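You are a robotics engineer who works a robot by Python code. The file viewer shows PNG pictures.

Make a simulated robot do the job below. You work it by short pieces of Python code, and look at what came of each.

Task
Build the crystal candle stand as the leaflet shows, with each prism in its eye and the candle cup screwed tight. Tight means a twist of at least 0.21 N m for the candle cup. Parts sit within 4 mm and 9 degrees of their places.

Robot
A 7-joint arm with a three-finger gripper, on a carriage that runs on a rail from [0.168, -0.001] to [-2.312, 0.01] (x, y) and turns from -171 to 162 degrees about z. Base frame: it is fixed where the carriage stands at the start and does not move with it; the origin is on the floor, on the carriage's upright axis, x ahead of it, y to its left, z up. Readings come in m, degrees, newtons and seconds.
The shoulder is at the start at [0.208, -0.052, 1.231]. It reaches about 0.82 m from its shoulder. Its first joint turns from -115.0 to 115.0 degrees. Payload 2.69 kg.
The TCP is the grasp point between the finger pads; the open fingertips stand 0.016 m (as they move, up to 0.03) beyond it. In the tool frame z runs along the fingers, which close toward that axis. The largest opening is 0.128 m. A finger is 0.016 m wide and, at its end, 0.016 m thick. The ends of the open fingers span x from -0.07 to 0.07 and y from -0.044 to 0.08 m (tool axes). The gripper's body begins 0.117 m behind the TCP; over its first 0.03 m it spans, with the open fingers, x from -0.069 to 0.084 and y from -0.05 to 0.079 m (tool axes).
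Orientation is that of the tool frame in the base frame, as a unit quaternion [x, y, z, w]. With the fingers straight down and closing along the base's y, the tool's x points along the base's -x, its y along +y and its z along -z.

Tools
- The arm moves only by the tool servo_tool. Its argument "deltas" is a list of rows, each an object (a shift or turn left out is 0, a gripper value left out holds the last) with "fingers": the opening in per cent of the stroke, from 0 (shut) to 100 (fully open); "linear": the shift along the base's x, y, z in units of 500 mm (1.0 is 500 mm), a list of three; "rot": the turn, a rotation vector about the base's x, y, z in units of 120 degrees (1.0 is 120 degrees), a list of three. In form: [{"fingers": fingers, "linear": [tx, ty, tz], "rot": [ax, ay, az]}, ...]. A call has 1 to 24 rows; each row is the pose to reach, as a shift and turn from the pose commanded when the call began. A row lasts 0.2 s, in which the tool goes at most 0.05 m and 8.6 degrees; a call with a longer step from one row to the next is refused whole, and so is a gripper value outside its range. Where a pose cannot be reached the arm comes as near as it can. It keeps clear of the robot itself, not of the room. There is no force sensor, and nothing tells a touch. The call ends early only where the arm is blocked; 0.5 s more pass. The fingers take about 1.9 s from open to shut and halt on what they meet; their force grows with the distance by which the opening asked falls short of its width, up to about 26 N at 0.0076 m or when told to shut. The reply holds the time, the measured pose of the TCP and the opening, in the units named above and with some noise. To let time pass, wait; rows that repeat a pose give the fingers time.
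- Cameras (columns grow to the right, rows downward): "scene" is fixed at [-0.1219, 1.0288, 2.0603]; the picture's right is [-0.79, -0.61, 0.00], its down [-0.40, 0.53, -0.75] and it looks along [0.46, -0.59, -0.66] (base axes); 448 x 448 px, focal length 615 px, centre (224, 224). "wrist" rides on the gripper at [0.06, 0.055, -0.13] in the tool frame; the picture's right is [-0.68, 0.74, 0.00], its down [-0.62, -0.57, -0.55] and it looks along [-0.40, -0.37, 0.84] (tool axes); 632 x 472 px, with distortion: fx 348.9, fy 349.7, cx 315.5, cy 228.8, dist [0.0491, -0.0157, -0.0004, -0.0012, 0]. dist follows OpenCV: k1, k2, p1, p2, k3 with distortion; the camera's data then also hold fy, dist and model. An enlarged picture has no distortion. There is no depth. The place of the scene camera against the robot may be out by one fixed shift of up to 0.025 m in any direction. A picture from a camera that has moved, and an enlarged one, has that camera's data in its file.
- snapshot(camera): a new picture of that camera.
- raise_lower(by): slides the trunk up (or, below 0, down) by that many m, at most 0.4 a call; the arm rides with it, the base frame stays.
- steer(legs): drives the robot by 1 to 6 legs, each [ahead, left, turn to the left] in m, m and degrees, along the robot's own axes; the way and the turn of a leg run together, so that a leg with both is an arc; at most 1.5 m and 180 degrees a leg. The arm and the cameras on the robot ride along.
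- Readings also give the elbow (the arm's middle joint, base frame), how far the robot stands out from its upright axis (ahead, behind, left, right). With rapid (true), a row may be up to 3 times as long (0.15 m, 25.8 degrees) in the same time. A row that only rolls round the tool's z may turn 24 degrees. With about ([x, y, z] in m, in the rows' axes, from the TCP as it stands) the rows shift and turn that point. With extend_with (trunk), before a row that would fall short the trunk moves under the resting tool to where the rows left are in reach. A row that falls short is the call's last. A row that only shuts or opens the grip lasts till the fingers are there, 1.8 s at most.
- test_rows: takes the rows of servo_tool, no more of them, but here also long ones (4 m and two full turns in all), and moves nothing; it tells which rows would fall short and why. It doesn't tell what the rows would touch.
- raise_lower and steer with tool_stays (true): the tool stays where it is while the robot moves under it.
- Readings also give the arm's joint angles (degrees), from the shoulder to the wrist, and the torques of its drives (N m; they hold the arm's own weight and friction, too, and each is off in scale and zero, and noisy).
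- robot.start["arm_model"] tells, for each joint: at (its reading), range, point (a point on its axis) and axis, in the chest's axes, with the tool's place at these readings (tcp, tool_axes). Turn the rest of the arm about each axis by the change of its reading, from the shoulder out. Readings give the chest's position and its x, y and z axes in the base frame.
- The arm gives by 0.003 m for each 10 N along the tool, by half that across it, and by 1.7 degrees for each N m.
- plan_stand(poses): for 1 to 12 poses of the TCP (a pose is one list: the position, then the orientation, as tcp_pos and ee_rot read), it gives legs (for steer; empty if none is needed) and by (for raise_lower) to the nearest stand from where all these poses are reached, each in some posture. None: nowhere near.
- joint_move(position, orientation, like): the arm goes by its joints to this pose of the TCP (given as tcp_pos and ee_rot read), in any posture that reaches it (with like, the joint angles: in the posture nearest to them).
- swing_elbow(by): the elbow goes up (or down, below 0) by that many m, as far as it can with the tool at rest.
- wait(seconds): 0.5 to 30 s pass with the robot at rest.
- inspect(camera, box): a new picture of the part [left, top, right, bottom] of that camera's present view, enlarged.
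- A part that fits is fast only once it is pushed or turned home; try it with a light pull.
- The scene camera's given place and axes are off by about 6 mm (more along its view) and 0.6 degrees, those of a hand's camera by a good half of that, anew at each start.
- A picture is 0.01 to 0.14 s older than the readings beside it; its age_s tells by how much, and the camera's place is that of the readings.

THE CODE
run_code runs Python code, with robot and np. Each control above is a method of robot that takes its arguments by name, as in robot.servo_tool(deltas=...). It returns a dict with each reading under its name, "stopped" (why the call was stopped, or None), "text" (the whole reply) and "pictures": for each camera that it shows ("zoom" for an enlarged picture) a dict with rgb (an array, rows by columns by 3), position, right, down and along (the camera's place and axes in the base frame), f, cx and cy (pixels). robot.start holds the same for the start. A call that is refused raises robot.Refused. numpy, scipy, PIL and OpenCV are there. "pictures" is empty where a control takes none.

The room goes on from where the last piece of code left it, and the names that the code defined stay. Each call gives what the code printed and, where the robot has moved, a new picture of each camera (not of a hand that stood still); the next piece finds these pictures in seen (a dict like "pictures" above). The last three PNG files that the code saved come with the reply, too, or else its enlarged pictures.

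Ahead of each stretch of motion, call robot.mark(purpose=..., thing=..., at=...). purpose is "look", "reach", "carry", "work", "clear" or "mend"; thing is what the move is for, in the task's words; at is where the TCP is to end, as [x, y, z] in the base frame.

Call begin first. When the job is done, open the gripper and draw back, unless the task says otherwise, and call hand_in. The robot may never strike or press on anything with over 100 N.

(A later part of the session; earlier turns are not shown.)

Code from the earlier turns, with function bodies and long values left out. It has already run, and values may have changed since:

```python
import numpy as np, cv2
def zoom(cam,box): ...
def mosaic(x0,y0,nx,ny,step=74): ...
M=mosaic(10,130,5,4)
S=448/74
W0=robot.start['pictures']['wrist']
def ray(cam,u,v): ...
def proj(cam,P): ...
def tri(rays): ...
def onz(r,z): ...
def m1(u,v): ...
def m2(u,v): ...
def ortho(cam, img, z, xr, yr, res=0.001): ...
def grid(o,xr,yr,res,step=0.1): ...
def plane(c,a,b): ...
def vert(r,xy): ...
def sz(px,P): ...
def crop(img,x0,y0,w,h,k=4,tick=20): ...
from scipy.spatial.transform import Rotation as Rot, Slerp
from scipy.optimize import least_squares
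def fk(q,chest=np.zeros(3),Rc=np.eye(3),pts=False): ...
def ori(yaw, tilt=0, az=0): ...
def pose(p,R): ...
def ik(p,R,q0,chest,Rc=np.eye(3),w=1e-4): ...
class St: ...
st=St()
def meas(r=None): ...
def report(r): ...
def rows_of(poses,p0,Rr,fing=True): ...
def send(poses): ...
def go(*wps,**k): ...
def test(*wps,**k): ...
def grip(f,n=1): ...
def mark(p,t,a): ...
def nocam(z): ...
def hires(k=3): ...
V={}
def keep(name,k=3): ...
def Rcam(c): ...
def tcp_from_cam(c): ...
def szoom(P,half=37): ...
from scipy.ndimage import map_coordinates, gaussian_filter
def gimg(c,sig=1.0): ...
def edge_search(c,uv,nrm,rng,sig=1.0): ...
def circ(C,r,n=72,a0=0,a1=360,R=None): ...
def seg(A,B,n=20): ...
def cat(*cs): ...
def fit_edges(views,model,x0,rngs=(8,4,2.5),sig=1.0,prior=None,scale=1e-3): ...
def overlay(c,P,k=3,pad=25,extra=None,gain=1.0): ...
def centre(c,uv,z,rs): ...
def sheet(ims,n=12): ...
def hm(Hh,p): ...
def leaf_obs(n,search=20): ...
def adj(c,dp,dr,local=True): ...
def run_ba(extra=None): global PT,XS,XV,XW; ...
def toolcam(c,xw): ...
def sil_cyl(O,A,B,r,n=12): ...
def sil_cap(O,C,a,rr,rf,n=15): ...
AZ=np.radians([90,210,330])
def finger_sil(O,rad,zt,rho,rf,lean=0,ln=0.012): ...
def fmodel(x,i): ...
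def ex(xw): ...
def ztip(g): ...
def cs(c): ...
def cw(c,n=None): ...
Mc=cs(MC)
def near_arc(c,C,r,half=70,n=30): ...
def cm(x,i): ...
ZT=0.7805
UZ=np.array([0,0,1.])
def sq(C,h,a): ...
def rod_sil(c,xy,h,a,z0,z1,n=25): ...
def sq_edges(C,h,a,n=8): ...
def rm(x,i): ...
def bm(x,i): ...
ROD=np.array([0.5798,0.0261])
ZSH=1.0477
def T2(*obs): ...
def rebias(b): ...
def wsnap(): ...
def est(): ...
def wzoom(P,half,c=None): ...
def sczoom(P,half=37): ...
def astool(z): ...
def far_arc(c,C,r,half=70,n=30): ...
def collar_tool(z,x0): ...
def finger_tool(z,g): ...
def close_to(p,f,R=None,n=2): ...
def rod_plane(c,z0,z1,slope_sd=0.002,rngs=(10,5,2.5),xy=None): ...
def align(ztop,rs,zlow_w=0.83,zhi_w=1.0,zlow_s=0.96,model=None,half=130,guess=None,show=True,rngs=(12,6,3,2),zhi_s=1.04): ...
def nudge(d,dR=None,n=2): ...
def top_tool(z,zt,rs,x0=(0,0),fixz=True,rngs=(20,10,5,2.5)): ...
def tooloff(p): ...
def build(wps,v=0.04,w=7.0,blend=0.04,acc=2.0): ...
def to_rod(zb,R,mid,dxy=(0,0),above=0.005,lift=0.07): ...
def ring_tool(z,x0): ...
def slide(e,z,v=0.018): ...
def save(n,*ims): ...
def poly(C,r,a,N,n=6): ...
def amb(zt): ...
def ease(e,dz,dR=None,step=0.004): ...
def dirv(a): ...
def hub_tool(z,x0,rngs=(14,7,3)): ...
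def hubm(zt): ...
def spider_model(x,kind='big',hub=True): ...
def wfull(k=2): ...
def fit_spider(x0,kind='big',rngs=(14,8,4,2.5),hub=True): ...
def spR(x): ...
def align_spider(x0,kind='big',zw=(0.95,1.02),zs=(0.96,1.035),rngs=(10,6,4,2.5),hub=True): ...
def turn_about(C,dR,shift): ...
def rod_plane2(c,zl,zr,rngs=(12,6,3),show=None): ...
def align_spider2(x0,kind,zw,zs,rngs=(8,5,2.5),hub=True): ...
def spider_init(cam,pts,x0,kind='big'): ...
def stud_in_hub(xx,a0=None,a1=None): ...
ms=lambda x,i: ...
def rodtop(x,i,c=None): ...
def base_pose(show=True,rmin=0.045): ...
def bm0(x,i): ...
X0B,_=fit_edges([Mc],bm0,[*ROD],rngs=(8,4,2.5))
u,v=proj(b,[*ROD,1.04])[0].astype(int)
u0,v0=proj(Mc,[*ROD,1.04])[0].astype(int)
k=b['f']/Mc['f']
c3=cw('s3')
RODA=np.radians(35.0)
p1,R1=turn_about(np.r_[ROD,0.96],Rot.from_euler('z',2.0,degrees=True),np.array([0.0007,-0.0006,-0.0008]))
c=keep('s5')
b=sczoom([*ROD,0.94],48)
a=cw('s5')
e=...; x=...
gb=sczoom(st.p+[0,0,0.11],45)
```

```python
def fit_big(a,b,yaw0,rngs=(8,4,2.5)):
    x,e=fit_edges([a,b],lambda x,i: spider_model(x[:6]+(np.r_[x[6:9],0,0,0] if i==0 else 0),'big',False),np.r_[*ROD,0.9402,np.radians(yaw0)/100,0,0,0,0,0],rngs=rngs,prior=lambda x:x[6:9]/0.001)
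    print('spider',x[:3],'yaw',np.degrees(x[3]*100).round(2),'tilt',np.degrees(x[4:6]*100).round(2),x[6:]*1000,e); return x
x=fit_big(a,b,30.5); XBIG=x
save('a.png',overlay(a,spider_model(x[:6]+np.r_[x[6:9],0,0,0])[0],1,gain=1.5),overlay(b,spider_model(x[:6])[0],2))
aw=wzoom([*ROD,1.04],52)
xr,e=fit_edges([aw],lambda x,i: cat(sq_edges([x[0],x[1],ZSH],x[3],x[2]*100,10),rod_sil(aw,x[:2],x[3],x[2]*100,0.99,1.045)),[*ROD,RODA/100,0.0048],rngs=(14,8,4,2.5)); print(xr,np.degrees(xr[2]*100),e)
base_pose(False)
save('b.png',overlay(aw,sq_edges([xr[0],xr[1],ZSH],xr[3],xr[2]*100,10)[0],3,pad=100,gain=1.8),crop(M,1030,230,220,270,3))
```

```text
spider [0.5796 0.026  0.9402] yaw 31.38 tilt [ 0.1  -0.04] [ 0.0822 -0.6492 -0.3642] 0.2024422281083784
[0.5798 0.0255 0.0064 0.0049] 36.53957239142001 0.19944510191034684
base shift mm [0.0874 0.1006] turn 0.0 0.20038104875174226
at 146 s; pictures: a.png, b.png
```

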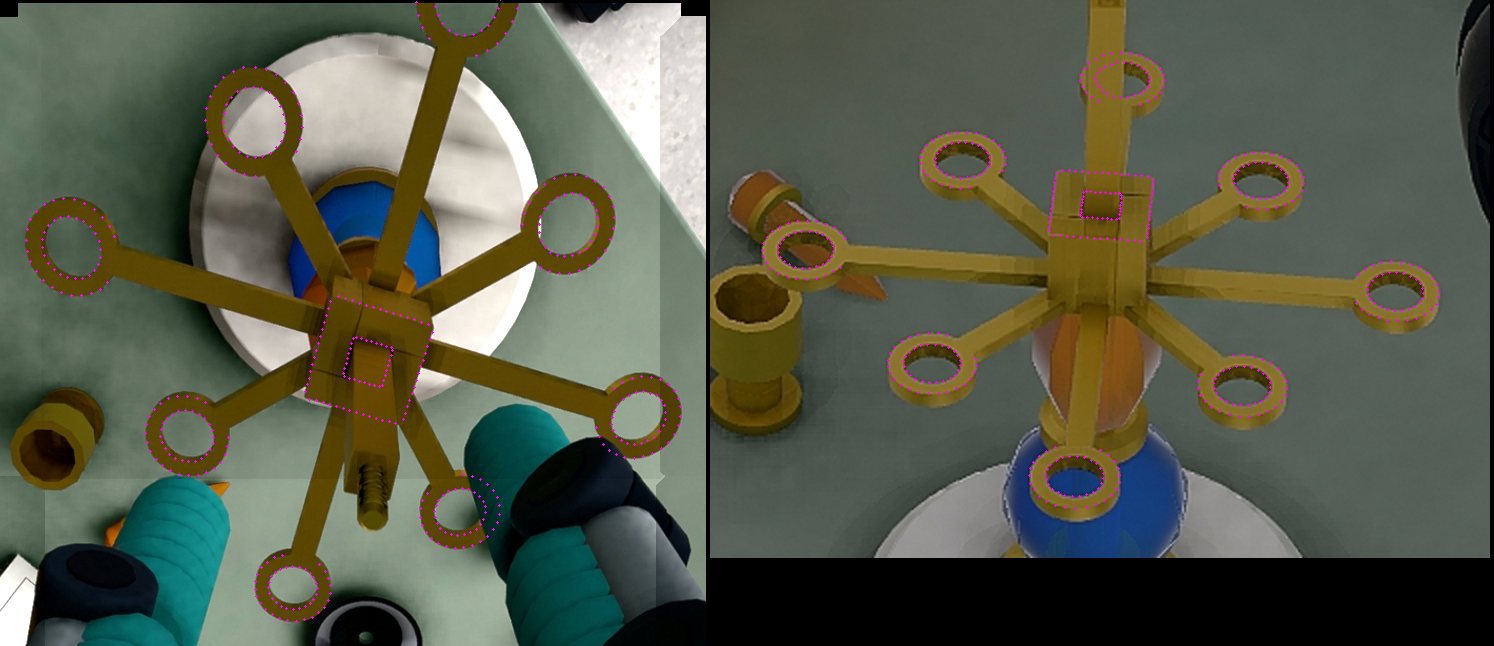

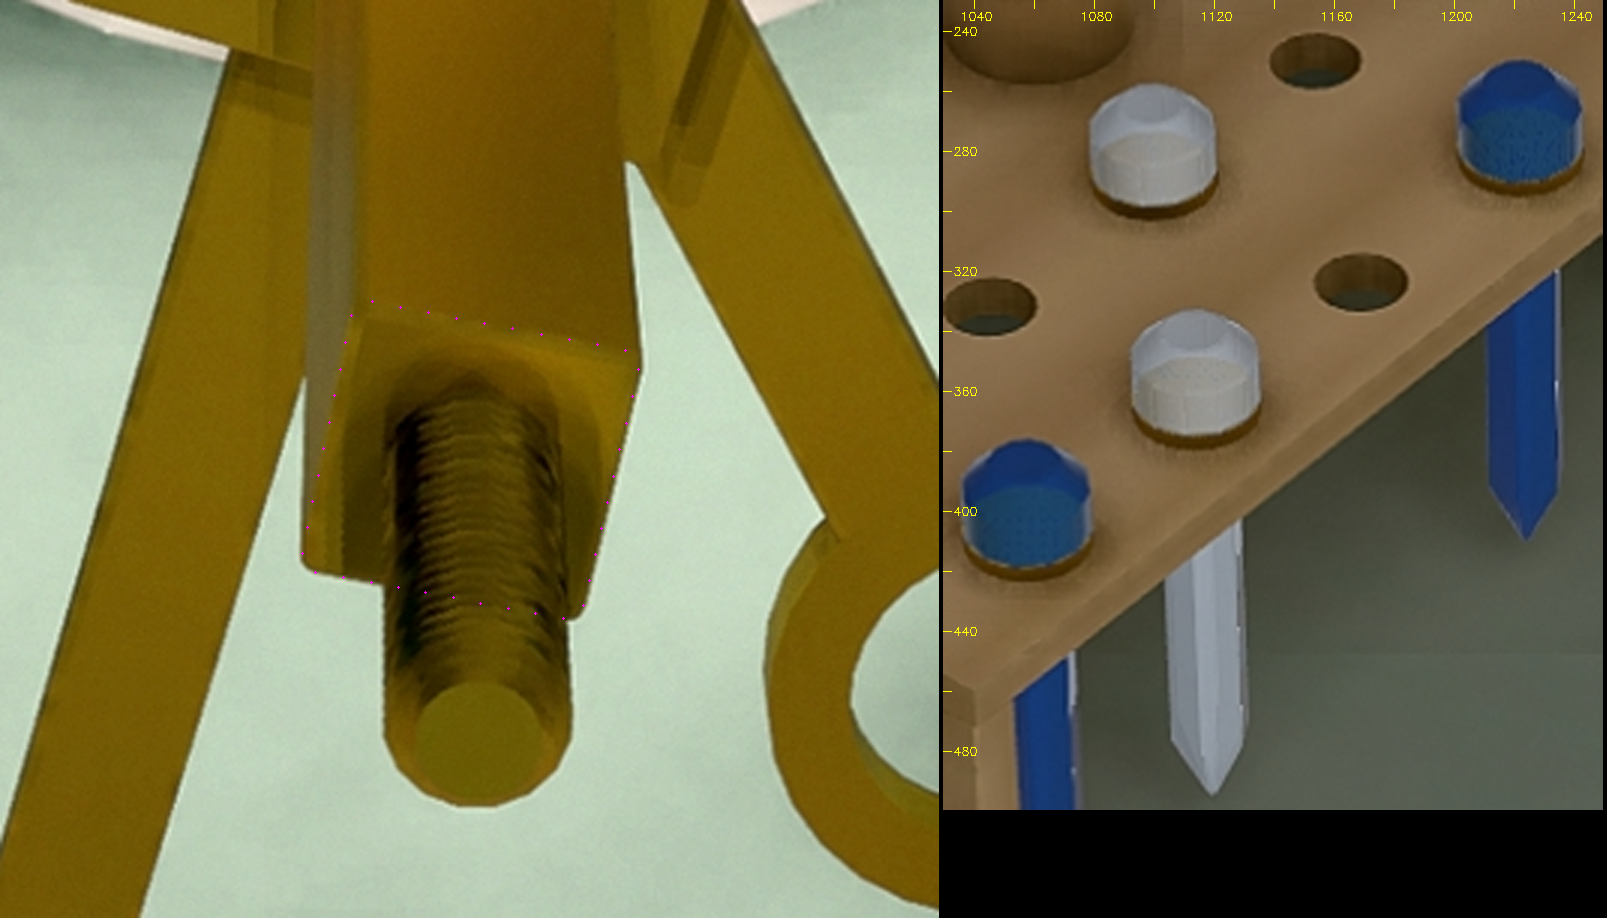

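```python
RODA=np.radians(35.8); ZR=0.8746
heads={'C1':(1324,191),'C2':(1257,161),'C3':(1099,279),'C4':(1114,355),'B1':(1222,271),'B2':(1206,200),'B3':(1057,398),'B4':(988,363)}
PR={};ims=[]
for k,(u,v) in heads.items():
    P0=onz(ray(Mc,u,v),ZR+0.009)
    def m(x,i):
        C=np.array([x[0],x[1],0]); return cat(near_arc(Mc,C+UZ*ZR,0.0112,70),near_arc(Mc,C+UZ*(ZR+x[2]),0.0112,70),sil_cyl(Mc['position'],C+UZ*(ZR+0.004),C+UZ*(ZR+0.012),0.011,8),far_arc(Mc,C+UZ*(ZR+x[3]),0.006,50,12))
    x,e=fit_edges([Mc],m,[P0[0],P0[1],0.003,0.019],rngs=(4,3,2)); PR[k]=x[:2]; print(k,x,round(e,2))
    ims.append(cv2.resize(overlay(Mc,m(x,0)[0],5,pad=8,gain=1.3),(300,300)))
save('a.png',sheet(ims,4))
print('tip z',vert(ray(Mc,1119,495),PR['C4']),vert(ray(Mc,1223,410),PR['B1']),vert(ray(Mc,1324,329),PR['C1']), 'shoulder',vert(ray(Mc,1118,475),PR['C4']))
print('candle',PT['candle'],sz(42,PT['candle']),'socket',sz(64,PT['candle']),vert(ray(Mc,1060,209),PT['candle'][:2]),vert(ray(Mc,1054,85),PT['candle'][:2]))
print('rack corners',[onz(ray(Mc,*uv),ZR) for uv in ((1200,100),(1390,187),(1043,459))])
print('leaflet',T2(('M',*((np.array([15+305/448*180,145+12/448*180])-[10,130])*S)),('s1',849,1244),('s2',891,1078),('s3',882,1224)),T2(('M',1042,652),('s1',913,789),('s2',958,596),('s3',958,657)))
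print('table corner',T2(('M',1958,565),('s1',433,198)))
w0=cw('s0'); n1,c1=plane(w0,tuple(proj(V['s0'],sum(ray(W0,322,70)))[0]),tuple(proj(V['s0'],sum(ray(W0,333,300)))[0])); n2,c2=plane(cw('s1'),(413,243),(25,412))
for zz in (0.8,1.0): print('wall edge',np.linalg.solve([n1[:2],n2[:2]],[c1-n1[2]*zz,c2-n2[2]*zz]))
for yw in (-0.335,-0.345): o,d=ray(Mc,1155,50); print('corner',o+d*(yw-o[1])/d[1])
```

```text
C1 [ 0.8482 -0.2682  0.0032  0.0165] 0.14
C2 [ 0.8943 -0.2686  0.0031  0.0164] 0.11
C3 [ 0.895  -0.1367  0.0031  0.0165] 0.11
C4 [ 0.8491 -0.0925  0.0031  0.0164] 0.1
B1 [ 0.8487 -0.1804  0.0028  0.0163] 0.14
B2 [ 0.8945 -0.2246 -0.      0.0163] 0.07
B3 [ 0.8494 -0.0485  0.0029  0.0163] 0.1
B4 [ 0.8954 -0.0488  0.0027  0.0164] 0.09
tip z (np.float64(0.7881595474838208), np.float64(0.0004201453458500981)) (np.float64(0.7883932924954211), np.float64(0.0007191765024504496)) (np.float64(0.7888806562492456), np.float64(0.00021542956128205455)) shoulder (np.float64(0.8018786224496168), np.float64(0.0004878829818579581))
candle [ 0.9383 -0.1578  0.9856] 0.021422586134020302 socket 0.032643940775649985 (np.float64(0.8949599569205045), np.float64(0.00033941376382521494)) (np.float64(0.9731613900261677), np.float64(1.4286689377366254e-07))
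rack corners [array([ 0.9608, -0.3032,  0.8746]), array([ 0.8286, -0.301 ,  0.8746]), array([ 0.8304, -0.0145,  0.8746])]
leaflet (array([0.9567, 0.0218, 1.0446]), [0.0007664130303921935, 0.0004680640936427022, 4.238456654245627e-05, 0.0003086830691216471]) (array([0.8053, 0.0225, 0.7866]), [0.0002794325567935709, 0.000874537854316636, 0.000506574493918934, 0.0006026405691317287])
table corner (array([ 0.4693, -0.3038,  0.7938]), [0.0009778997291077234, 0.0009778997291074688])
wall edge [ 0.5091 -0.3396]
wall edge [ 0.5079 -0.3401]
corner [ 1.0188 -0.335   0.8671]
corner [ 1.0272 -0.345   0.8584]
at 146 s; pictures: a.png
```

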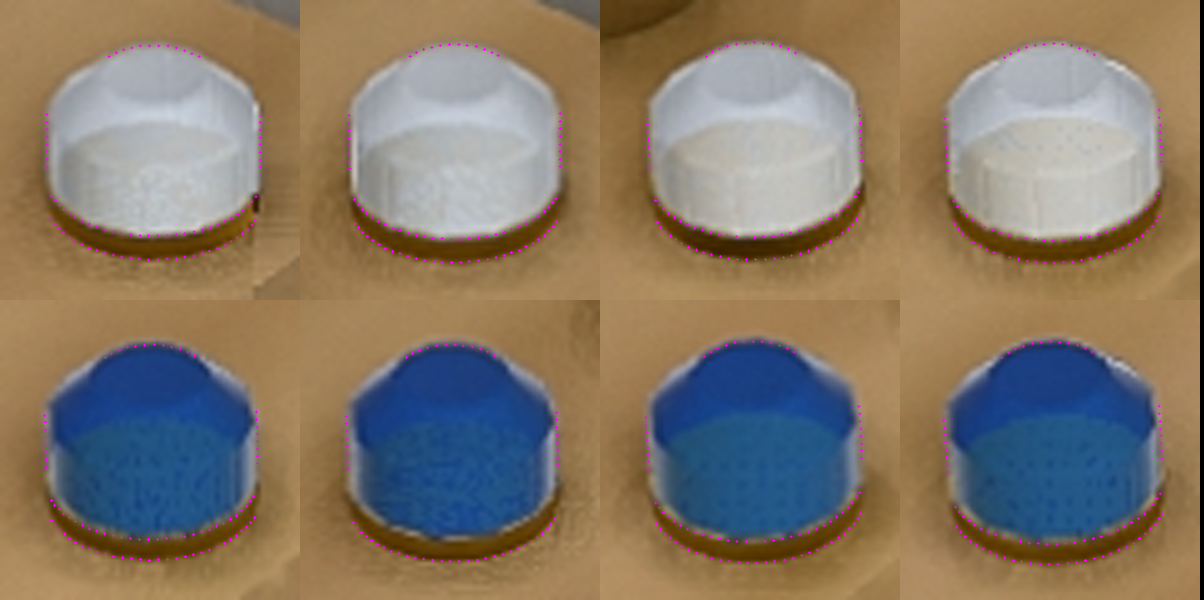

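```python
def hand_spheres(g):
    S_=[]; r=g/2+0.0086; zt=ztip(g)
    for a in AZ:
        e=np.array([np.cos(a),np.sin(a),0]); t=np.array([-e[1],e[0],0])
        for k in range(10):   # rounded end
            b=k*np.pi/5; S_.append((*(e*r+(e*np.cos(b)+t*np.sin(b))*0.0047+UZ*(zt-0.0033)),0.0033,0))
        for z in np.arange(0.008,0.066,0.005): S_.append((*(e*r+UZ*(zt-z)),0.008,0))
        for z in (0.030,0.066):
            for s in (-1,1): S_.append((*(e*(r+0.006)+t*s*0.005+UZ*(zt-z)),0.0075,1))
        for u in np.linspace(0,1,9): S_.append((*((e*(r+0.004)+UZ*(zt-0.066))*(1-u)+(e*0.037+UZ*-0.11)*u),0.0085,1))
    for z in (-0.125,-0.15,-0.172):
        for k in range(24): S_.append((0.042*np.cos(k*np.pi/12),0.042*np.sin(k*np.pi/12),z,0.008,2))
    S_.append((0,0,-0.142,0.025,2))
    for z in (-0.125,-0.145,-0.165):
        for s in (-0.011,0,0.011): S_.append((*(dirv(150)*0.064+dirv(240)*s+UZ*z),0.007,3))
    S_.append((*(dirv(42.5)*0.088+UZ*-0.141),0.021,4))
    for z,rr in ((-0.2,0.036),(-0.23,0.04),(-0.28,0.06)): S_.append((0,0,z,rr,5))
    return np.array(S_)
def dbox(P,lo,hi):
    d=np.maximum(np.array(lo)-P,P-np.array(hi)); return np.linalg.norm(np.maximum(d,0),axis=1)+np.minimum(d.max(1),0)
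def dcyl(P,xy,r,z0,z1):
    d=np.c_[np.linalg.norm(P[:,:2]-xy,axis=1)-r,np.maximum(z0-P[:,2],P[:,2]-z1)]; return np.linalg.norm(np.maximum(d,0),axis=1)+np.minimum(d.max(1),0)
LB=np.array([0.8053,0,0.7866]);LTp=np.array([0.9567,0,1.0446]);LU=(LTp-LB)/np.linalg.norm(LTp-LB);LN=np.array([-LU[2],0,LU[0]])
OB={'wallR':lambda P:dbox(P,[0.508,-0.53,0],[1.2,-0.34,2.5]),'wallB':lambda P:1.022-P[:,0],'table':lambda P:dbox(P,[0.47,-0.32,0.74],[1.01,0.46,ZT]),
 'leaflet':lambda P:dbox(np.c_[(P-LB)@LU,P[:,1],(P-LB)@LN],[0,0.021,-0.006],[0.30,0.443,0.0]),'easel':lambda P:dbox(P,[0.81,0.021,0.78],[1.005,0.443,0.787]),
 'rack':lambda P:dbox(P,[0.829,-0.303,ZT],[0.961,-0.014,ZR]),'candle':lambda P:dcyl(P,PT['candle'][:2],0.0107,0.87,0.986),'socket':lambda P:dcyl(P,PT['candle'][:2],0.0165,0.87,0.895),
 'rod':lambda P:dcyl(P,ROD,0.007,0.8,1.070),'bighub':lambda P:dcyl(P,ROD,0.02,0.8,0.9705),'bigarms':lambda P:dcyl(P,ROD,0.098,0.94,0.9455),'base':lambda P:dcyl(P,ROD,0.07,0.78,0.811),
 'cup':lambda P:dcyl(P,PT['cup'][:2],0.016,0.78,0.827),'pan':lambda P:dcyl(P,PT['pan'][:2],0.03,0.78,0.795),'green':lambda P:dcyl(P,PT['green'][:2],0.022,0.78,0.817),'small':lambda P:dcyl(P,PT['small'][:2],0.02,0.78,0.811),'ring1':lambda P:dcyl(P,PT['ring1'][:2],0.016,0.78,0.793)}
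def head_ob(xy,z): return lambda P: np.minimum(dcyl(P,xy,0.0111,z,z+0.012),dcyl(P,xy,0.007,z-0.086,z+0.0164))
for k in PR: OB[k]=head_ob(PR[k],ZR)
def clear(p,R,g,skip=(),extra=None,top=3):
    S_=hand_spheres(g)
    if extra is not None: S_=np.vstack([S_,extra])
    P=R.apply(S_[:,:3])+p; o=[]
    for k,f in OB.items():
        if k in skip: continue
        d=f(P)-S_[:,3]; i=d.argmin(); o.append((round(float(d[i])*1000,1),k,int(S_[i,4])))
    return sorted(o)[:top]
J1=np.array([0.2258,-0.0005])
def need_tilt(p,R,cz=1.171):
    w=p-R.apply(UZ)*0.28; return np.hypot(np.linalg.norm(w[:2]-J1)-0.157,w[2]-cz)
def rack_pose(k,yaw,tilt,h):
    d=PR[k]-J1; R=ori(yaw,tilt,np.degrees(np.arctan2(d[1],d[0])))
    return np.r_[PR[k],ZR+0.008]+R.apply(UZ)*(0.008-h-ztip(0.022)),R
gone=[]
for k,tilt in (('C4',0),('C3',4),('C1',3),('C2',11),('B3',0),('B1',0),('B4',2),('B2',8)):
    gone.append(k); print(k,tilt)
    p,R=rack_pose(k,0,tilt,0.002); print('  reach',round(need_tilt(p,R),4),round(need_tilt(p-R.apply(UZ)*0.095,R),4))
    for yaw in (0,10,20,30,40,50,60,70,80,90):
        p,R=rack_pose(k,yaw,tilt,0.002+0.0003*tilt); print('   ',yaw,clear(p,R,0.031,gone))
```

```text
C4 0
  reach 0.4733 0.4856
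    0 [(0.7, 'B3', 0), (1.3, 'rack', 0), (21.7, 'C3', 0)]
    10 [(1.3, 'rack', 0), (1.6, 'B3', 0), (23.3, 'C3', 1)]
    20 [(1.3, 'rack', 0), (3.8, 'B3', 0), (25.7, 'C3', 1)]
    30 [(1.3, 'rack', 0), (7.0, 'B3', 0), (28.9, 'B4', 1)]
    40 [(1.3, 'rack', 0), (10.8, 'B3', 0), (25.5, 'B4', 1)]
    50 [(1.3, 'rack', 0), (14.9, 'B3', 0), (23.1, 'B4', 1)]
    60 [(1.3, 'rack', 0), (18.9, 'B3', 0), (21.5, 'B4', 0)]
    70 [(1.3, 'rack', 0), (14.7, 'B3', 0), (20.5, 'B4', 0)]
    80 [(1.3, 'rack', 0), (10.6, 'B3', 0), (20.7, 'B4', 0)]
    90 [(1.3, 'rack', 0), (6.8, 'B3', 0), (22.0, 'C3', 0)]
C3 4
  reach 0.505 0.5099
    0 [(-0.4, 'socket', 0), (0.9, 'rack', 0), (1.4, 'candle', 1)]
    10 [(-0.1, 'socket', 0), (1.1, 'rack', 0), (1.3, 'candle', 1)]
    20 [(1.3, 'rack', 0), (1.3, 'socket', 0), (1.6, 'candle', 1)]
    30 [(1.1, 'rack', 0), (4.0, 'candle', 1), (4.1, 'socket', 0)]
    40 [(0.9, 'rack', 0), (7.5, 'socket', 0), (8.0, 'candle', 1)]
    50 [(0.7, 'rack', 0), (11.3, 'socket', 0), (12.7, 'candle', 1)]
    60 [(0.6, 'rack', 0), (15.6, 'socket', 0), (17.9, 'candle', 1)]
    70 [(0.5, 'rack', 0), (14.7, 'socket', 0), (17.4, 'candle', 1)]
    80 [(0.5, 'rack', 0), (10.5, 'socket', 0), (12.2, 'candle', 1)]
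    90 [(0.5, 'rack', 0), (6.7, 'socket', 0), (7.5, 'candle', 1)]
C1 3
  reach 0.5049 0.5114
    0 [(1.4, 'rack', 0), (8.8, 'C2', 0), (18.1, 'wallR', 5)]
    10 [(1.3, 'rack', 0), (5.6, 'C2', 0), (18.1, 'wallR', 5)]
    20 [(1.1, 'rack', 0), (3.7, 'C2', 0), (18.1, 'wallR', 5)]
    30 [(0.9, 'rack', 0), (2.8, 'C2', 0), (18.1, 'wallR', 5)]
    40 [(0.8, 'rack', 0), (3.8, 'C2', 0), (18.1, 'wallR', 5)]
    50 [(0.8, 'rack', 0), (5.8, 'C2', 0), (18.1, 'wallR', 5)]
    60 [(0.9, 'rack', 0), (9.1, 'C2', 0), (18.1, 'wallR', 5)]
    70 [(1.0, 'rack', 0), (12.7, 'C2', 0), (13.5, 'wallR', 4)]
    80 [(0.6, 'wallR', 4), (1.1, 'rack', 0), (16.8, 'C2', 0)]
    90 [(-10.7, 'wallR', 4), (1.3, 'rack', 0), (20.7, 'C2', 0)]
C2 11
  reach 0.5056 0.4979
    0 [(0.6, 'B2', 0), (0.9, 'rack', 0), (32.2, 'wallR', 2)]
    10 [(1.3, 'rack', 0), (1.5, 'B2', 0), (32.4, 'wallR', 2)]
    20 [(0.6, 'rack', 0), (3.9, 'B2', 0), (32.4, 'wallR', 2)]
    30 [(0.1, 'rack', 0), (7.2, 'B2', 0), (32.2, 'wallR', 2)]
    40 [(-0.3, 'rack', 0), (10.8, 'B2', 0), (32.4, 'wallR', 2)]
    50 [(-0.6, 'rack', 0), (15.0, 'B2', 0), (32.4, 'wallR', 2)]
    60 [(-0.8, 'rack', 0), (18.2, 'B2', 0), (32.2, 'wallR', 2)]
    70 [(-0.9, 'rack', 0), (14.0, 'B2', 0), (21.2, 'wallR', 4)]
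    80 [(-0.8, 'rack', 0), (8.4, 'wallR', 4), (10.0, 'B2', 0)]
    90 [(-2.8, 'wallR', 4), (-0.5, 'rack', 0), (6.2, 'B2', 0)]
B3 0
  reach 0.4686 0.481
    0 [(1.3, 'rack', 0), (8.7, 'B4', 0), (35.9, 'leaflet', 1)]
    10 [(1.3, 'rack', 0), (5.7, 'B4', 0), (37.6, 'leaflet', 1)]
    20 [(1.3, 'rack', 0), (3.6, 'B4', 0), (40.5, 'leaflet', 1)]
    30 [(1.3, 'rack', 0), (2.9, 'B4', 0), (44.2, 'leaflet', 1)]
    40 [(1.3, 'rack', 0), (3.7, 'B4', 0), (47.9, 'leaflet', 0)]
    50 [(1.3, 'rack', 0), (5.8, 'B4', 0), (47.0, 'leaflet', 1)]
    60 [(1.3, 'rack', 0), (8.9, 'B4', 0), (42.7, 'leaflet', 1)]
    70 [(1.3, 'rack', 0), (12.7, 'B4', 0), (39.2, 'leaflet', 1)]
    80 [(1.3, 'rack', 0), (16.8, 'B4', 0), (36.7, 'leaflet', 1)]
    90 [(1.3, 'rack', 0), (20.7, 'B4', 0), (35.5, 'leaflet', 1)]
B1 0
  reach 0.4916 0.5034
    0 [(1.3, 'rack', 0), (21.6, 'B2', 0), (40.9, 'candle', 3)]
    10 [(1.3, 'rack', 0), (23.2, 'B2', 1), (43.1, 'socket', 1)]
    20 [(1.3, 'rack', 0), (25.7, 'B2', 1), (40.6, 'socket', 1)]
    30 [(1.3, 'rack', 0), (29.1, 'B2', 1), (39.3, 'socket', 1)]
    40 [(1.3, 'rack', 0), (33.3, 'B2', 1), (39.4, 'socket', 1)]
    50 [(1.3, 'rack', 0), (34.3, 'B2', 1), (39.3, 'socket', 1)]
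    60 [(1.3, 'rack', 0), (30.0, 'B2', 1), (39.5, 'socket', 1)]
    70 [(1.3, 'rack', 0), (26.3, 'B2', 1), (41.0, 'socket', 1)]
    80 [(1.3, 'rack', 0), (23.6, 'B2', 1), (43.7, 'socket', 1)]
    90 [(1.3, 'rack', 0), (22.0, 'B2', 0), (47.3, 'socket', 1)]
B4 2
  reach 0.504 0.5123
    0 [(1.0, 'rack', 0), (22.1, 'leaflet', 3), (63.8, 'wallB', 3)]
    10 [(1.1, 'rack', 0), (17.8, 'leaflet', 3), (68.7, 'wallB', 3)]
    20 [(1.2, 'rack', 0), (18.6, 'leaflet', 3), (72.9, 'candle', 2)]
    30 [(1.3, 'rack', 0), (17.7, 'leaflet', 3), (73.3, 'candle', 2)]
    40 [(1.1, 'rack', 0), (19.5, 'leaflet', 3), (70.0, 'socket', 1)]
    50 [(1.0, 'rack', 0), (25.8, 'leaflet', 3), (67.0, 'socket', 1)]
    60 [(1.0, 'rack', 0), (34.3, 'leaflet', 3), (64.9, 'socket', 1)]
    70 [(0.9, 'rack', 0), (38.1, 'leaflet', 2), (64.1, 'socket', 1)]
    80 [(0.9, 'rack', 0), (36.1, 'leaflet', 1), (64.4, 'socket', 1)]
    90 [(0.9, 'rack', 0), (33.6, 'leaflet', 1), (64.0, 'socket', 1)]
B2 8
  reach 0.5063 0.5041
    0 [(0.8, 'rack', 0), (33.1, 'socket', 1), (36.9, 'candle', 1)]
    10 [(1.3, 'rack', 0), (36.6, 'socket', 1), (40.8, 'candle', 1)]
    20 [(1.0, 'rack', 0), (40.9, 'socket', 1), (43.7, 'candle', 3)]
    30 [(0.5, 'rack', 0), (41.9, 'socket', 1), (43.5, 'candle', 3)]
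    40 [(0.2, 'rack', 0), (37.5, 'socket', 1), (40.2, 'candle', 1)]
    50 [(-0.1, 'rack', 0), (33.9, 'socket', 1), (36.5, 'candle', 1)]
    60 [(-0.2, 'rack', 0), (31.1, 'socket', 1), (33.7, 'candle', 1)]
    70 [(-0.3, 'rack', 0), (29.5, 'socket', 1), (32.3, 'candle', 1)]
    80 [(-0.3, 'rack', 0), (29.3, 'socket', 1), (32.3, 'candle', 1)]
    90 [(-0.1, 'rack', 0), (29.4, 'socket', 1), (32.2, 'candle', 1)]
at 146 s; pictures: none, as the robot has not moved
```

```python
def check(wps,skip=(),extra=None,**k):
    best=[]
    for p,R,f in build(list(wps),**k):
        best+= [(c[0],c[1],c[2],np.round(p,3).tolist()) for c in clear(p,R,f*0.00128,skip,extra,2)]
    o={}
    for b in sorted(best): o.setdefault(b[1],b)
    print('clearance',list(o.values())[:4])
def head_tool(z,x0,rngs=(16,8,4,2.5),Rp=None):
    """collar's underside centre in the tool frame; Rp: the prism's frame in the tool frame"""
    c=astool(z); up=-UZ if Rp is None else Rp.apply(UZ)
    Rh=Rot.align_vectors([up],[UZ])[0] if Rp is not None else Rot.from_euler('x',180,degrees=True)
    def arc(C,r,far,half,n=24):
        v=Rh.inv().apply(c['position']-C); a=np.degrees(np.arctan2(v[1],v[0]))+(180 if far else 0); return circ(C,r,n,a-half,a+half,Rh)
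    m=lambda x,i: cat(arc(x[:3],0.0112,False,65),arc(x[:3]+up*0.003,0.0112,False,55),arc(x[:3]+up*0.012,0.0108,True,75))
    z0=x0[2]
    x,e=fit_edges([c],m,x0,rngs=rngs,prior=lambda x:np.r_[(x[2]-z0)/0.0005]); return x,e,overlay(c,m(x,0)[0],2,pad=70,gain=1.4)
def reach_prism(k,tilt,name,via):
    p,R=rack_pose(k,60,tilt,0.004+0.00035*tilt); up=-R.apply(UZ)
    wp=via+[(p+up*0.07,R,25,None,0.035),(p+up*0.02,R,25,0.028,0),(p,R,25,0.011)]
    check(wp,skip=(k,)); mark('reach',name,p)
    go(*wp,blend=0.05)
    return look_head(k)
def look_head(k):
    pe,Re=est(); a=wzoom(np.r_[PR[k],ZR+0.008],75)
    g=tooloff(np.r_[PR[k],ZR]); x,e,im=head_tool(a,g,Rp=Re.inv()); print('head expected',g*1000,'seen',x*1000,round(e,2))
    b=sczoom(np.r_[PR[k],ZR],25); save('a.png',im,b['rgb'])
    return x
x=reach_prism('C4',0,'clear prism',[([0.66,-0.01,1.12],ori(80),31)])
```

```text
clearance [(3.2, 'rack', 0, [0.849, -0.092, 0.907]), (18.9, 'B3', 0, [0.849, -0.092, 0.907]), (23.3, 'rod', 0, [0.616, 0.009, 1.123]), (43.3, 'B4', 0, [0.849, -0.092, 0.954])]
t 149.2 tcp [ 0.8478 -0.0918  0.9076] err mm [-1.3  0.7  0.2] rot err [ 0.02 -0.26  0.1 ] grip 0.0319 stopped None
   q [-15.0, 31.3, 62.2, 58.0, -19.3, 70.2, -95.2] tau [0.45, -0.16, -16.79, -5.44, -0.12, 0.09, -0.02] chest [0.1659, -0.0009, 1.171]
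head expected [ 1.5005 -1.8179 32.0346] seen [-1.5721 -4.0742 37.2222] 0.39
at 149 s; pictures: scene, wrist, a.png
```

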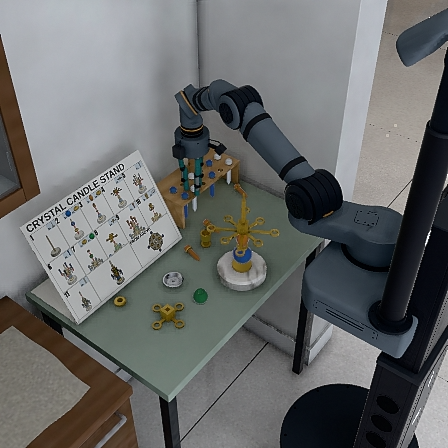

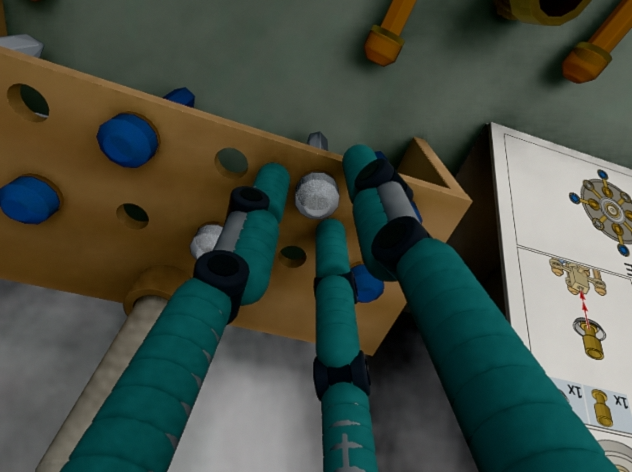

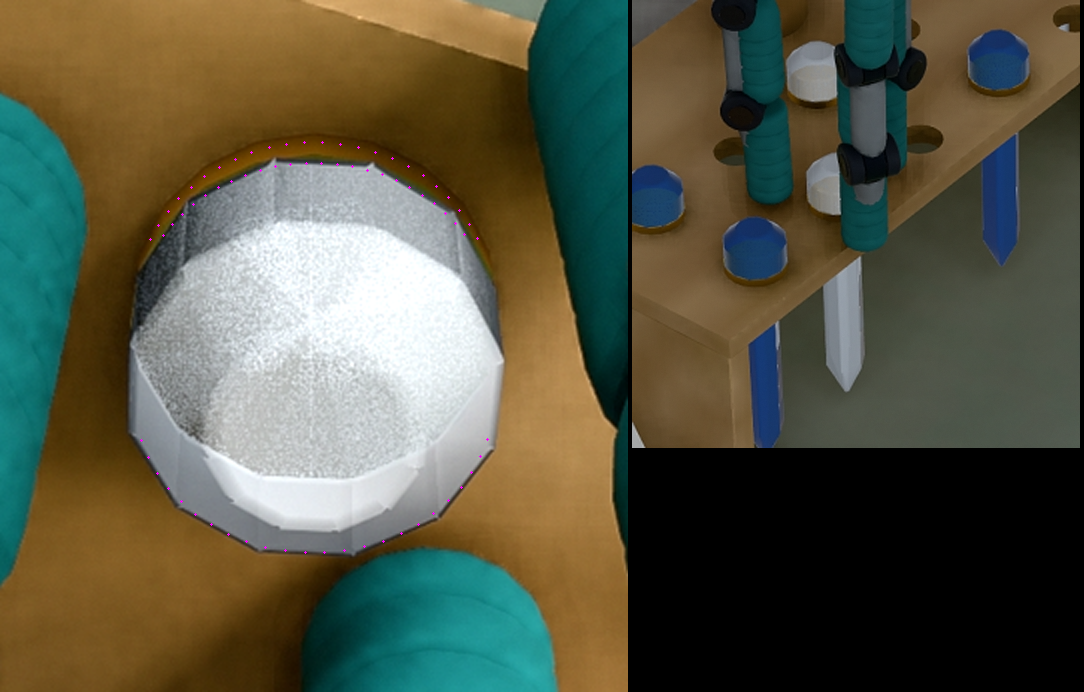

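```python
def head_tool(z,x0,rngs=(16,8,4,2.5),Rp=None):
    c=astool(z); up=-UZ if Rp is None else Rp.apply(UZ)
    Rh=Rot.align_vectors([up],[UZ])[0] if Rp is not None else Rot.from_euler('x',180,degrees=True)
    def arc(C,r,far,half,n=24):
        v=Rh.inv().apply(c['position']-C); a=np.degrees(np.arctan2(v[1],v[0]))+(180 if far else 0); return circ(C,r,n,a-half,a+half,Rh)
    z0=x0[2]
    def m(x,i):
        C=np.array([x[0],x[1],z0]); return cat(arc(C,0.0111,False,65),arc(C+up*0.003,0.0108,False,55),arc(C+up*0.0125,0.0108,True,75))
    x,e=fit_edges([c],m,x0[:2],rngs=rngs); return np.r_[x,z0],e,overlay(c,m(x,0)[0],2,pad=70,gain=1.4)
def grab_prism(k,x,gap):
    Re=st.R; up=Re.inv().apply(UZ); C=x+up*0.008   # mid-head in the tool frame
    d=Re.apply([C[0]-0.0003,C[1]-0.0002,C[2]-(ztip(0.022)+gap-0.008)]); print('step',d*1000)
    close_to(st.p+d,6)
x=look_head('C4')
grab_prism('C4',x,0.0012)
x=look_head('C4')
```

```text
head expected [ 1.5005 -1.8179 32.0346] seen [ 0.5836 -2.0727 32.0346] 0.72
step [ 1.8264 -1.382  -2.0291]
t 150.2 tcp [ 0.8515 -0.0935  0.905 ] err mm [ 0.5  0.4 -0.4] rot err [ 0.02 -0.26  0.1 ] grip 0.0216 stopped None
   q [-14.3, 30.5, 62.9, 56.9, -19.5, 70.6, -95.3] tau [-0.46, 0.59, -17.16, -5.16, 0.01, -0.01, -0.01] chest [0.166, -0.0009, 1.171]
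head expected [ 0.5216  1.6765 29.2439] seen [-0.0186  0.9944 29.2439] 0.45
at 150 s; pictures: scene, wrist, a.png
```

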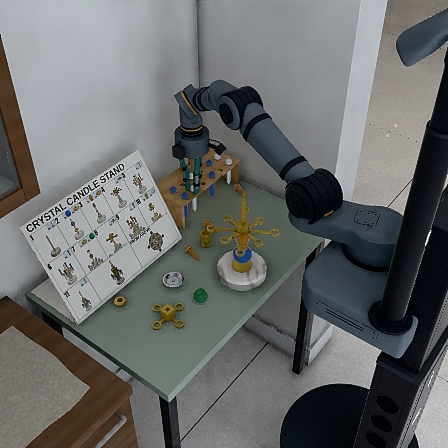

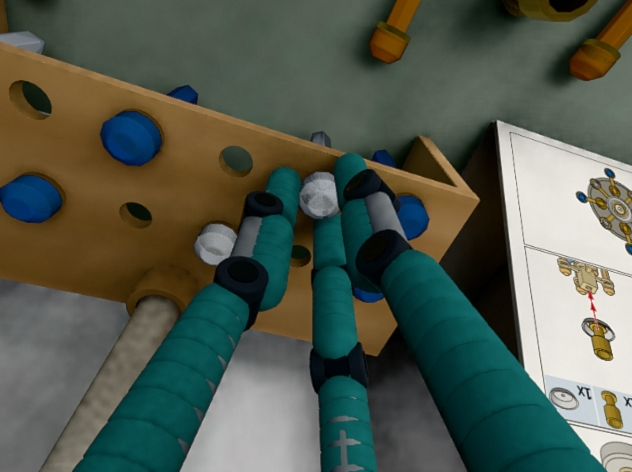

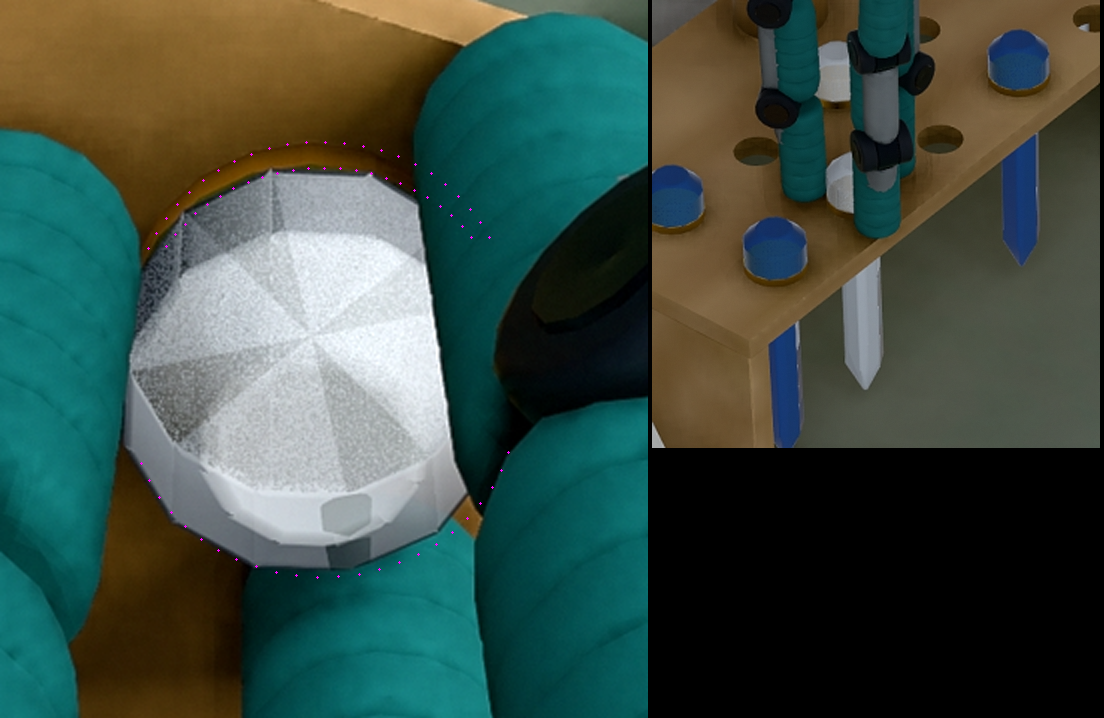

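```python
BIGYAW=31.4; ZE=0.9452
def eye_xy(a,r): return ROD+dirv(BIGYAW+a)[:2]*r
def shaft_sil(O,Hd,Tp,r,t0=0.012,cone=True):
    ax=(Tp-Hd)/np.linalg.norm(Tp-Hd); B=Tp-ax*0.0135
    out=[sil_cyl(O,Hd+ax*t0,B,r,24)]
    if cone:
        s=np.cross(ax,O-B); s/=np.linalg.norm(s)
        out+=[seg(B+s*r*sg,Tp+s*0.0005*sg,6) for sg in (1,-1)]
    return cat(*out)
def prism_vs_eye(exy,ze,Hd0,Tp0,L=0.086,rngs=(12,6,3,2),t0w=0.035,t0s=0.02,inside=0.0):
    a=wzoom((Tp0*2+Hd0)/3,70); b=sczoom((Tp0*2+Hd0)/3,30); vs=[a,b]
    E=[]
    for c in vs:
        m=lambda x,i: cat(circ([x[0],x[1],ze],0.008,40),circ([x[0],x[1],ze],0.0125,60))
        x,e1=fit_edges([c],m,exy,rngs=(12,6,3,2) if c is a else (5,3,2)); E.append(np.r_[x,ze])
    sh=E[0]-E[1]
    def ends(x):
        Hd=Hd0+[x[0],x[1],x[4]]; d=Tp0+[x[2],x[3],x[4]]-Hd; return Hd,Hd+d/np.linalg.norm(d)*L
    def m(x,i):
        Hd,Tp=ends(x); s=sh if i==0 else 0
        return shaft_sil(vs[i]['position'],Hd+s,Tp+s,x[5+i],(t0w,t0s)[i],i==1)
    x,e2=fit_edges(vs,m,[0,0,0,0,0,0.006,0.006],rngs=rngs,prior=lambda x:np.r_[x[:2]/0.003,(x[5:]-0.006)/0.001,x[4]/0.003])
    Hd,Tp=ends(x)
    print('eye',E[1],'wrist shift',sh*1000,'r',x[5:]*1000,round(e2,2),'\n head-eye',(Hd-E[1])*1000,'tip-eye',(Tp-E[1])*1000)
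    save('a.png',*[overlay(vs[i],np.vstack([m(x,i)[0],circ(E[i],0.008,40)[0],circ(E[i],0.0125,40)[0]]),2+i,pad=30,gain=1.4) for i in (0,1)])
    return Hd,Tp,E[1]
def prism_extra(): return np.array([(0,0,z,0.006,9) for z in np.arange(0.04,0.11,0.008)])
def carry_prism(k,a,r,name,via=(),R=None,zc=1.085):
    exy=eye_xy(a,r); R=R or ori(60); up=-st.R.apply(UZ); ph=np.r_[exy,ZE+0.004+0.1155]
    wp=[(st.p+up*0.03,None,None,0.02,0),(st.p+up*0.125,None,None,0.035,0.025)]+[(np.r_[v,zc+0.005],R,None,None,0.05) for v in via]+[(np.r_[exy,zc],R,None,None,0.015),(ph,R,None,0.011)]
    OB.pop(k,None)
    check(wp,skip=('rack','bigarms'),extra=prism_extra()); test(*wp); mark('carry',name,np.r_[exy,ZE+0.030])
    go(*wp)
    return look_prism(exy)
def look_prism(exy,ze=ZE,tipoff=(0,0,0),**k):
    pe,Re=est(); return prism_vs_eye(exy,ze,pe+Re.apply([0,0,0.0295]),pe+Re.apply([0,0,0.1155])+tipoff,**k)
Hd,Tp,E=carry_prism('C4',315,0.062,'clear prism',via=[(0.76,-0.045)])
```

```text
clearance [(19.6, 'table', 9, [0.851, -0.094, 0.91]), (21.1, 'B3', 0, [0.851, -0.094, 0.91]), (28.4, 'rod', 1, [0.64, 0.012, 1.065]), (36.0, 'bighub', 9, [0.64, 0.012, 1.065])]
every row is in reach
t 153.5 tcp [0.6407 0.0115 1.0647] err mm [ 0.6 -0.   0. ] rot err [ 0.06 -0.1   0.1 ] grip 0.0216 stopped None
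   q [-35.5, 51.7, 10.4, 114.0, -17.6, 65.0, -93.4] tau [-0.48, 0.65, -8.97, -4.96, 0.05, -0.05, 0.0] chest [0.166, -0.001, 1.1714]
eye [0.6398 0.0115 0.9452] wrist shift [1.0277 0.588  0.    ] r [5.4633 6.2202] 0.16 
 head-eye [ 0.7632 -0.536  86.9631] tip-eye [ 0.7223 -0.4057  0.9632]
at 154 s; pictures: scene, wrist, a.png
```

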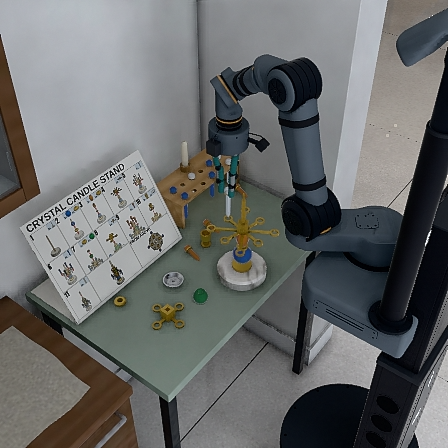

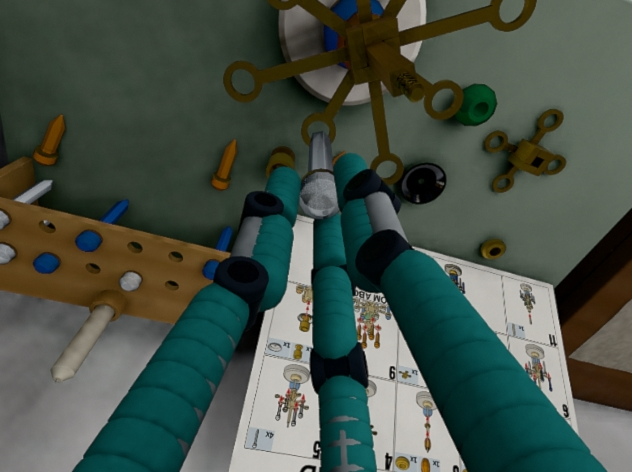

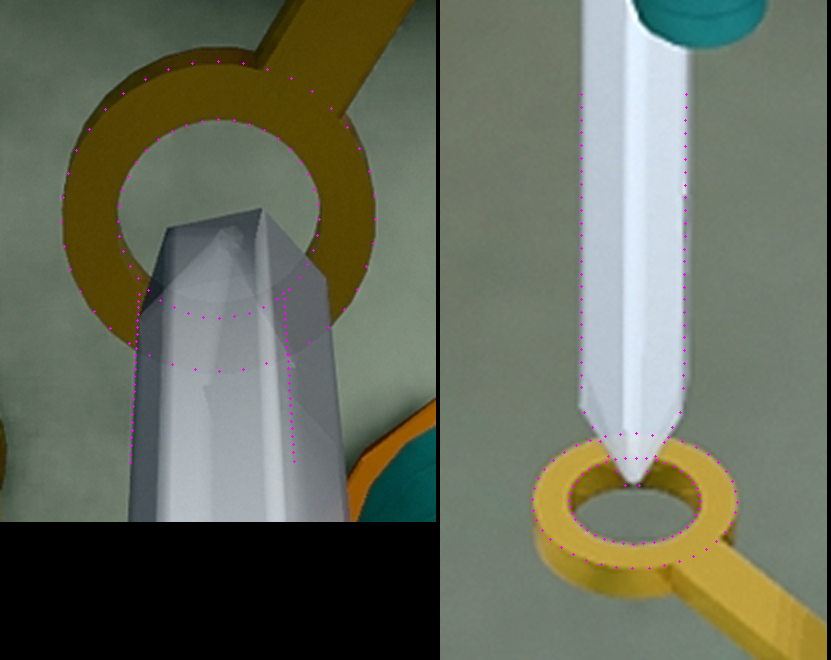

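```python
def prism_vs_eye(exy,ze,Hd0,Tp0,L=0.086,rngs=(10,6,3,2),t0w=0.04,t0s=0.02):
    a=wzoom((Tp0*2+Hd0)/3,70); b=sczoom((Tp0*2+Hd0)/3,30); vs=[a,b]
    E=[]
    for c in vs:
        m=lambda x,i: cat(circ([x[0],x[1],ze],0.008,40),circ([x[0],x[1],ze],0.0125,60))
        x,e1=fit_edges([c],m,exy,rngs=(12,6,3,2) if c is a else (5,3,2)); E.append(np.r_[x,ze])
    sh=E[0]-E[1]
    def ends(x):
        Hd=Hd0+[x[0],x[1],x[4]]; d=Tp0+[x[2],x[3],x[4]]-Hd; return Hd,Hd+d/np.linalg.norm(d)*L
    def m(x,i):
        Hd,Tp=ends(x); s=sh if i==0 else 0
        return shaft_sil(vs[i]['position'],Hd+s,Tp+s,x[5+i],(t0w,t0s)[i],i==1)
    best=None
    u=np.cross(UZ,Tp0-a['position']); u/=np.linalg.norm(u)
    for s0 in (-0.003,-0.0015,0,0.0015,0.003):
        x0=np.r_[u[:2]*s0*0.3-sh[:2],u[:2]*s0-sh[:2],0,0.0066,0.0066]
        x,e2=fit_edges(vs,m,x0,rngs=rngs,prior=lambda x:np.r_[x[:2]/0.003,(x[5:]-0.0066)/0.0002,x[4]/0.003])
        sc=0
        for i in (0,1):
            P,T_=m(x,i); uv=proj(vs[i],P); t=proj(vs[i],P+T_*1e-4)-uv; t/=np.linalg.norm(t,axis=1)[:,None]; sc+=np.minimum(edge_search(vs[i],uv,np.c_[t[:,1],-t[:,0]],1.5)[1],0.35).mean()
        if best is None or sc>best[0]: best=(sc,x,e2)
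    sc,x,e2=best; Hd,Tp=ends(x)
    print('eye',E[1],'wrist shift',sh*1000,'r',x[5:]*1000,round(e2,2),'\n head-eye',(Hd-E[1])*1000,'tip-eye',(Tp-E[1])*1000)
    save('a.png',*[overlay(vs[i],np.vstack([m(x,i)[0],circ(E[i],0.008,40)[0],circ(E[i],0.0125,40)[0]]),2+i,pad=30,gain=1.4) for i in (0,1)])
    return Hd,Tp,E[1]
Hd,Tp,E=look_prism(eye_xy(315,0.062))
```

```text
eye [0.6398 0.0115 0.9452] wrist shift [1.0253 0.5815 0.    ] r [5.0453 6.2309] 0.21 
 head-eye [ 0.9484 -0.806  86.5489] tip-eye [ 1.0389 -0.8229  0.5489]
at 154 s; pictures: a.png
```

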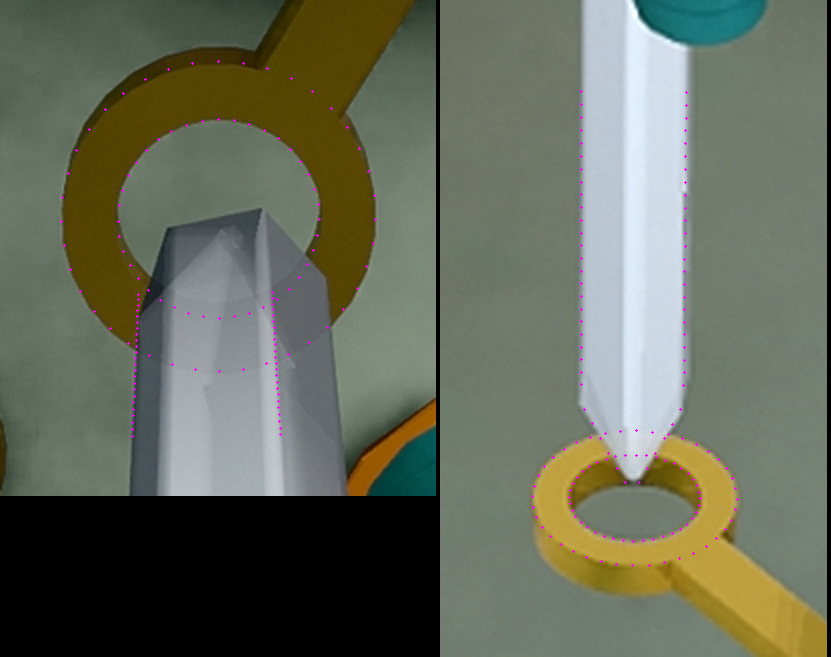

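```python
def fit_edges(views,model,x0,rngs=(8,4,2.5),sig=1.0,prior=None,scale=1e-3):
    x=np.array(x0,float)
    for rng in rngs:
        obs=[]
        for i,c in enumerate(views):
            P,T=model(x,i); uv=proj(c,P); t=proj(c,P+T*1e-4)-uv; t/=np.linalg.norm(t,axis=1)[:,None]+1e-12; n=np.c_[t[:,1],-t[:,0]]
            e,w=edge_search(c,uv,n,rng,sig); w=np.minimum(w/(np.percentile(w,60)+1e-9),1); obs.append((e,n,w))
        cc=max(rng/4,0.6)
        def raw(x): return np.concatenate([((proj(c,model(x,i)[0])-e)*n).sum(1)*w for i,(c,(e,n,w)) in enumerate(zip(views,obs))])
        def f(x):
            r=raw(x); r=np.sign(r)*cc*np.sqrt(np.log1p((r/cc)**2))
            return np.r_[r,prior(x)] if prior else r
        x=least_squares(f,x,x_scale=scale).x
    return x,float(np.median(np.abs(raw(x))))
def prism_vs_eye(exy,ze,Hd0,Tp0,L=0.086,rngs=(6,4,2.5),t0w=0.04,t0s=0.02):
    a=wzoom((Tp0*2+Hd0)/3,70); b=sczoom((Tp0*2+Hd0)/3,30); vs=[a,b]
    E=[]
    for c in vs:
        m=lambda x,i: cat(circ([x[0],x[1],ze],0.008,40),circ([x[0],x[1],ze],0.0125,60))
        x,e1=fit_edges([c],m,exy,rngs=(12,6,3,2) if c is a else (5,3,2)); E.append(np.r_[x,ze])
    sh=E[0]-E[1]
    def ends(x):
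        Hd=Hd0+[x[0],x[1],x[4]]; d=Tp0+[x[2],x[3],x[4]]-Hd; return Hd,Hd+d/np.linalg.norm(d)*L
    def m(x,i):
        Hd,Tp=ends(x); s=sh if i==0 else 0
        return shaft_sil(vs[i]['position'],Hd+s,Tp+s,x[5+i],(t0w,t0s)[i],i==1)
    def score(x,i):
        P,T_=m(x,i); uv=proj(vs[i],P); t=proj(vs[i],P+T_*1e-4)-uv; t/=np.linalg.norm(t,axis=1)[:,None]
        return np.minimum(edge_search(vs[i],uv,np.c_[t[:,1],-t[:,0]],1.5)[1],0.25).mean()
    # coarse search for the tip's sideways place in each view
    U=[];Sv=[]
    for i in (0,1):
        u=np.cross(UZ,Tp0-vs[i]['position'])[:2]; u/=np.linalg.norm(u); U.append(u)
        cand=[(score(np.r_[-sh[:2]+u*s1,u*s0-sh[:2],0,r,r],i),s0) for s0 in np.arange(-0.008,0.0081,0.0003) for r in (0.0062,0.0066,0.007) for s1 in (-0.0008,0,0.0008)]
        Sv.append(max(cand)[1])
    t=np.linalg.solve(U,Sv)
    x,e2=fit_edges(vs,m,np.r_[-sh[:2],t-sh[:2],0,0.0066,0.0066],rngs=rngs,prior=lambda x:np.r_[(x[:2]+sh[:2])/0.0005,(x[5:]-0.0066)/0.00008,x[4]/0.002])
    Hd,Tp=ends(x)
    print('eye',E[1],'wrist shift',sh*1000,'r',x[5:]*1000,round(e2,2),'\n head-eye',(Hd-E[1])*1000,'tip-eye',(Tp-E[1])*1000)
    save('a.png',*[overlay(vs[i],np.vstack([m(x,i)[0],circ(E[i],0.008,40)[0],circ(E[i],0.0125,40)[0]]),2+i,pad=30,gain=1.4) for i in (0,1)])
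    return Hd,Tp,E[1]
Hd,Tp,E=look_prism(eye_xy(315,0.062))
```

```text
eye [0.6398 0.0115 0.9452] wrist shift [1.0278 0.5951 0.    ] r [6.9259 6.4307] 0.39 
 head-eye [ 0.0224  0.207  89.0969] tip-eye [-0.6245  1.2867  3.1061]
at 154 s; pictures: a.png
```

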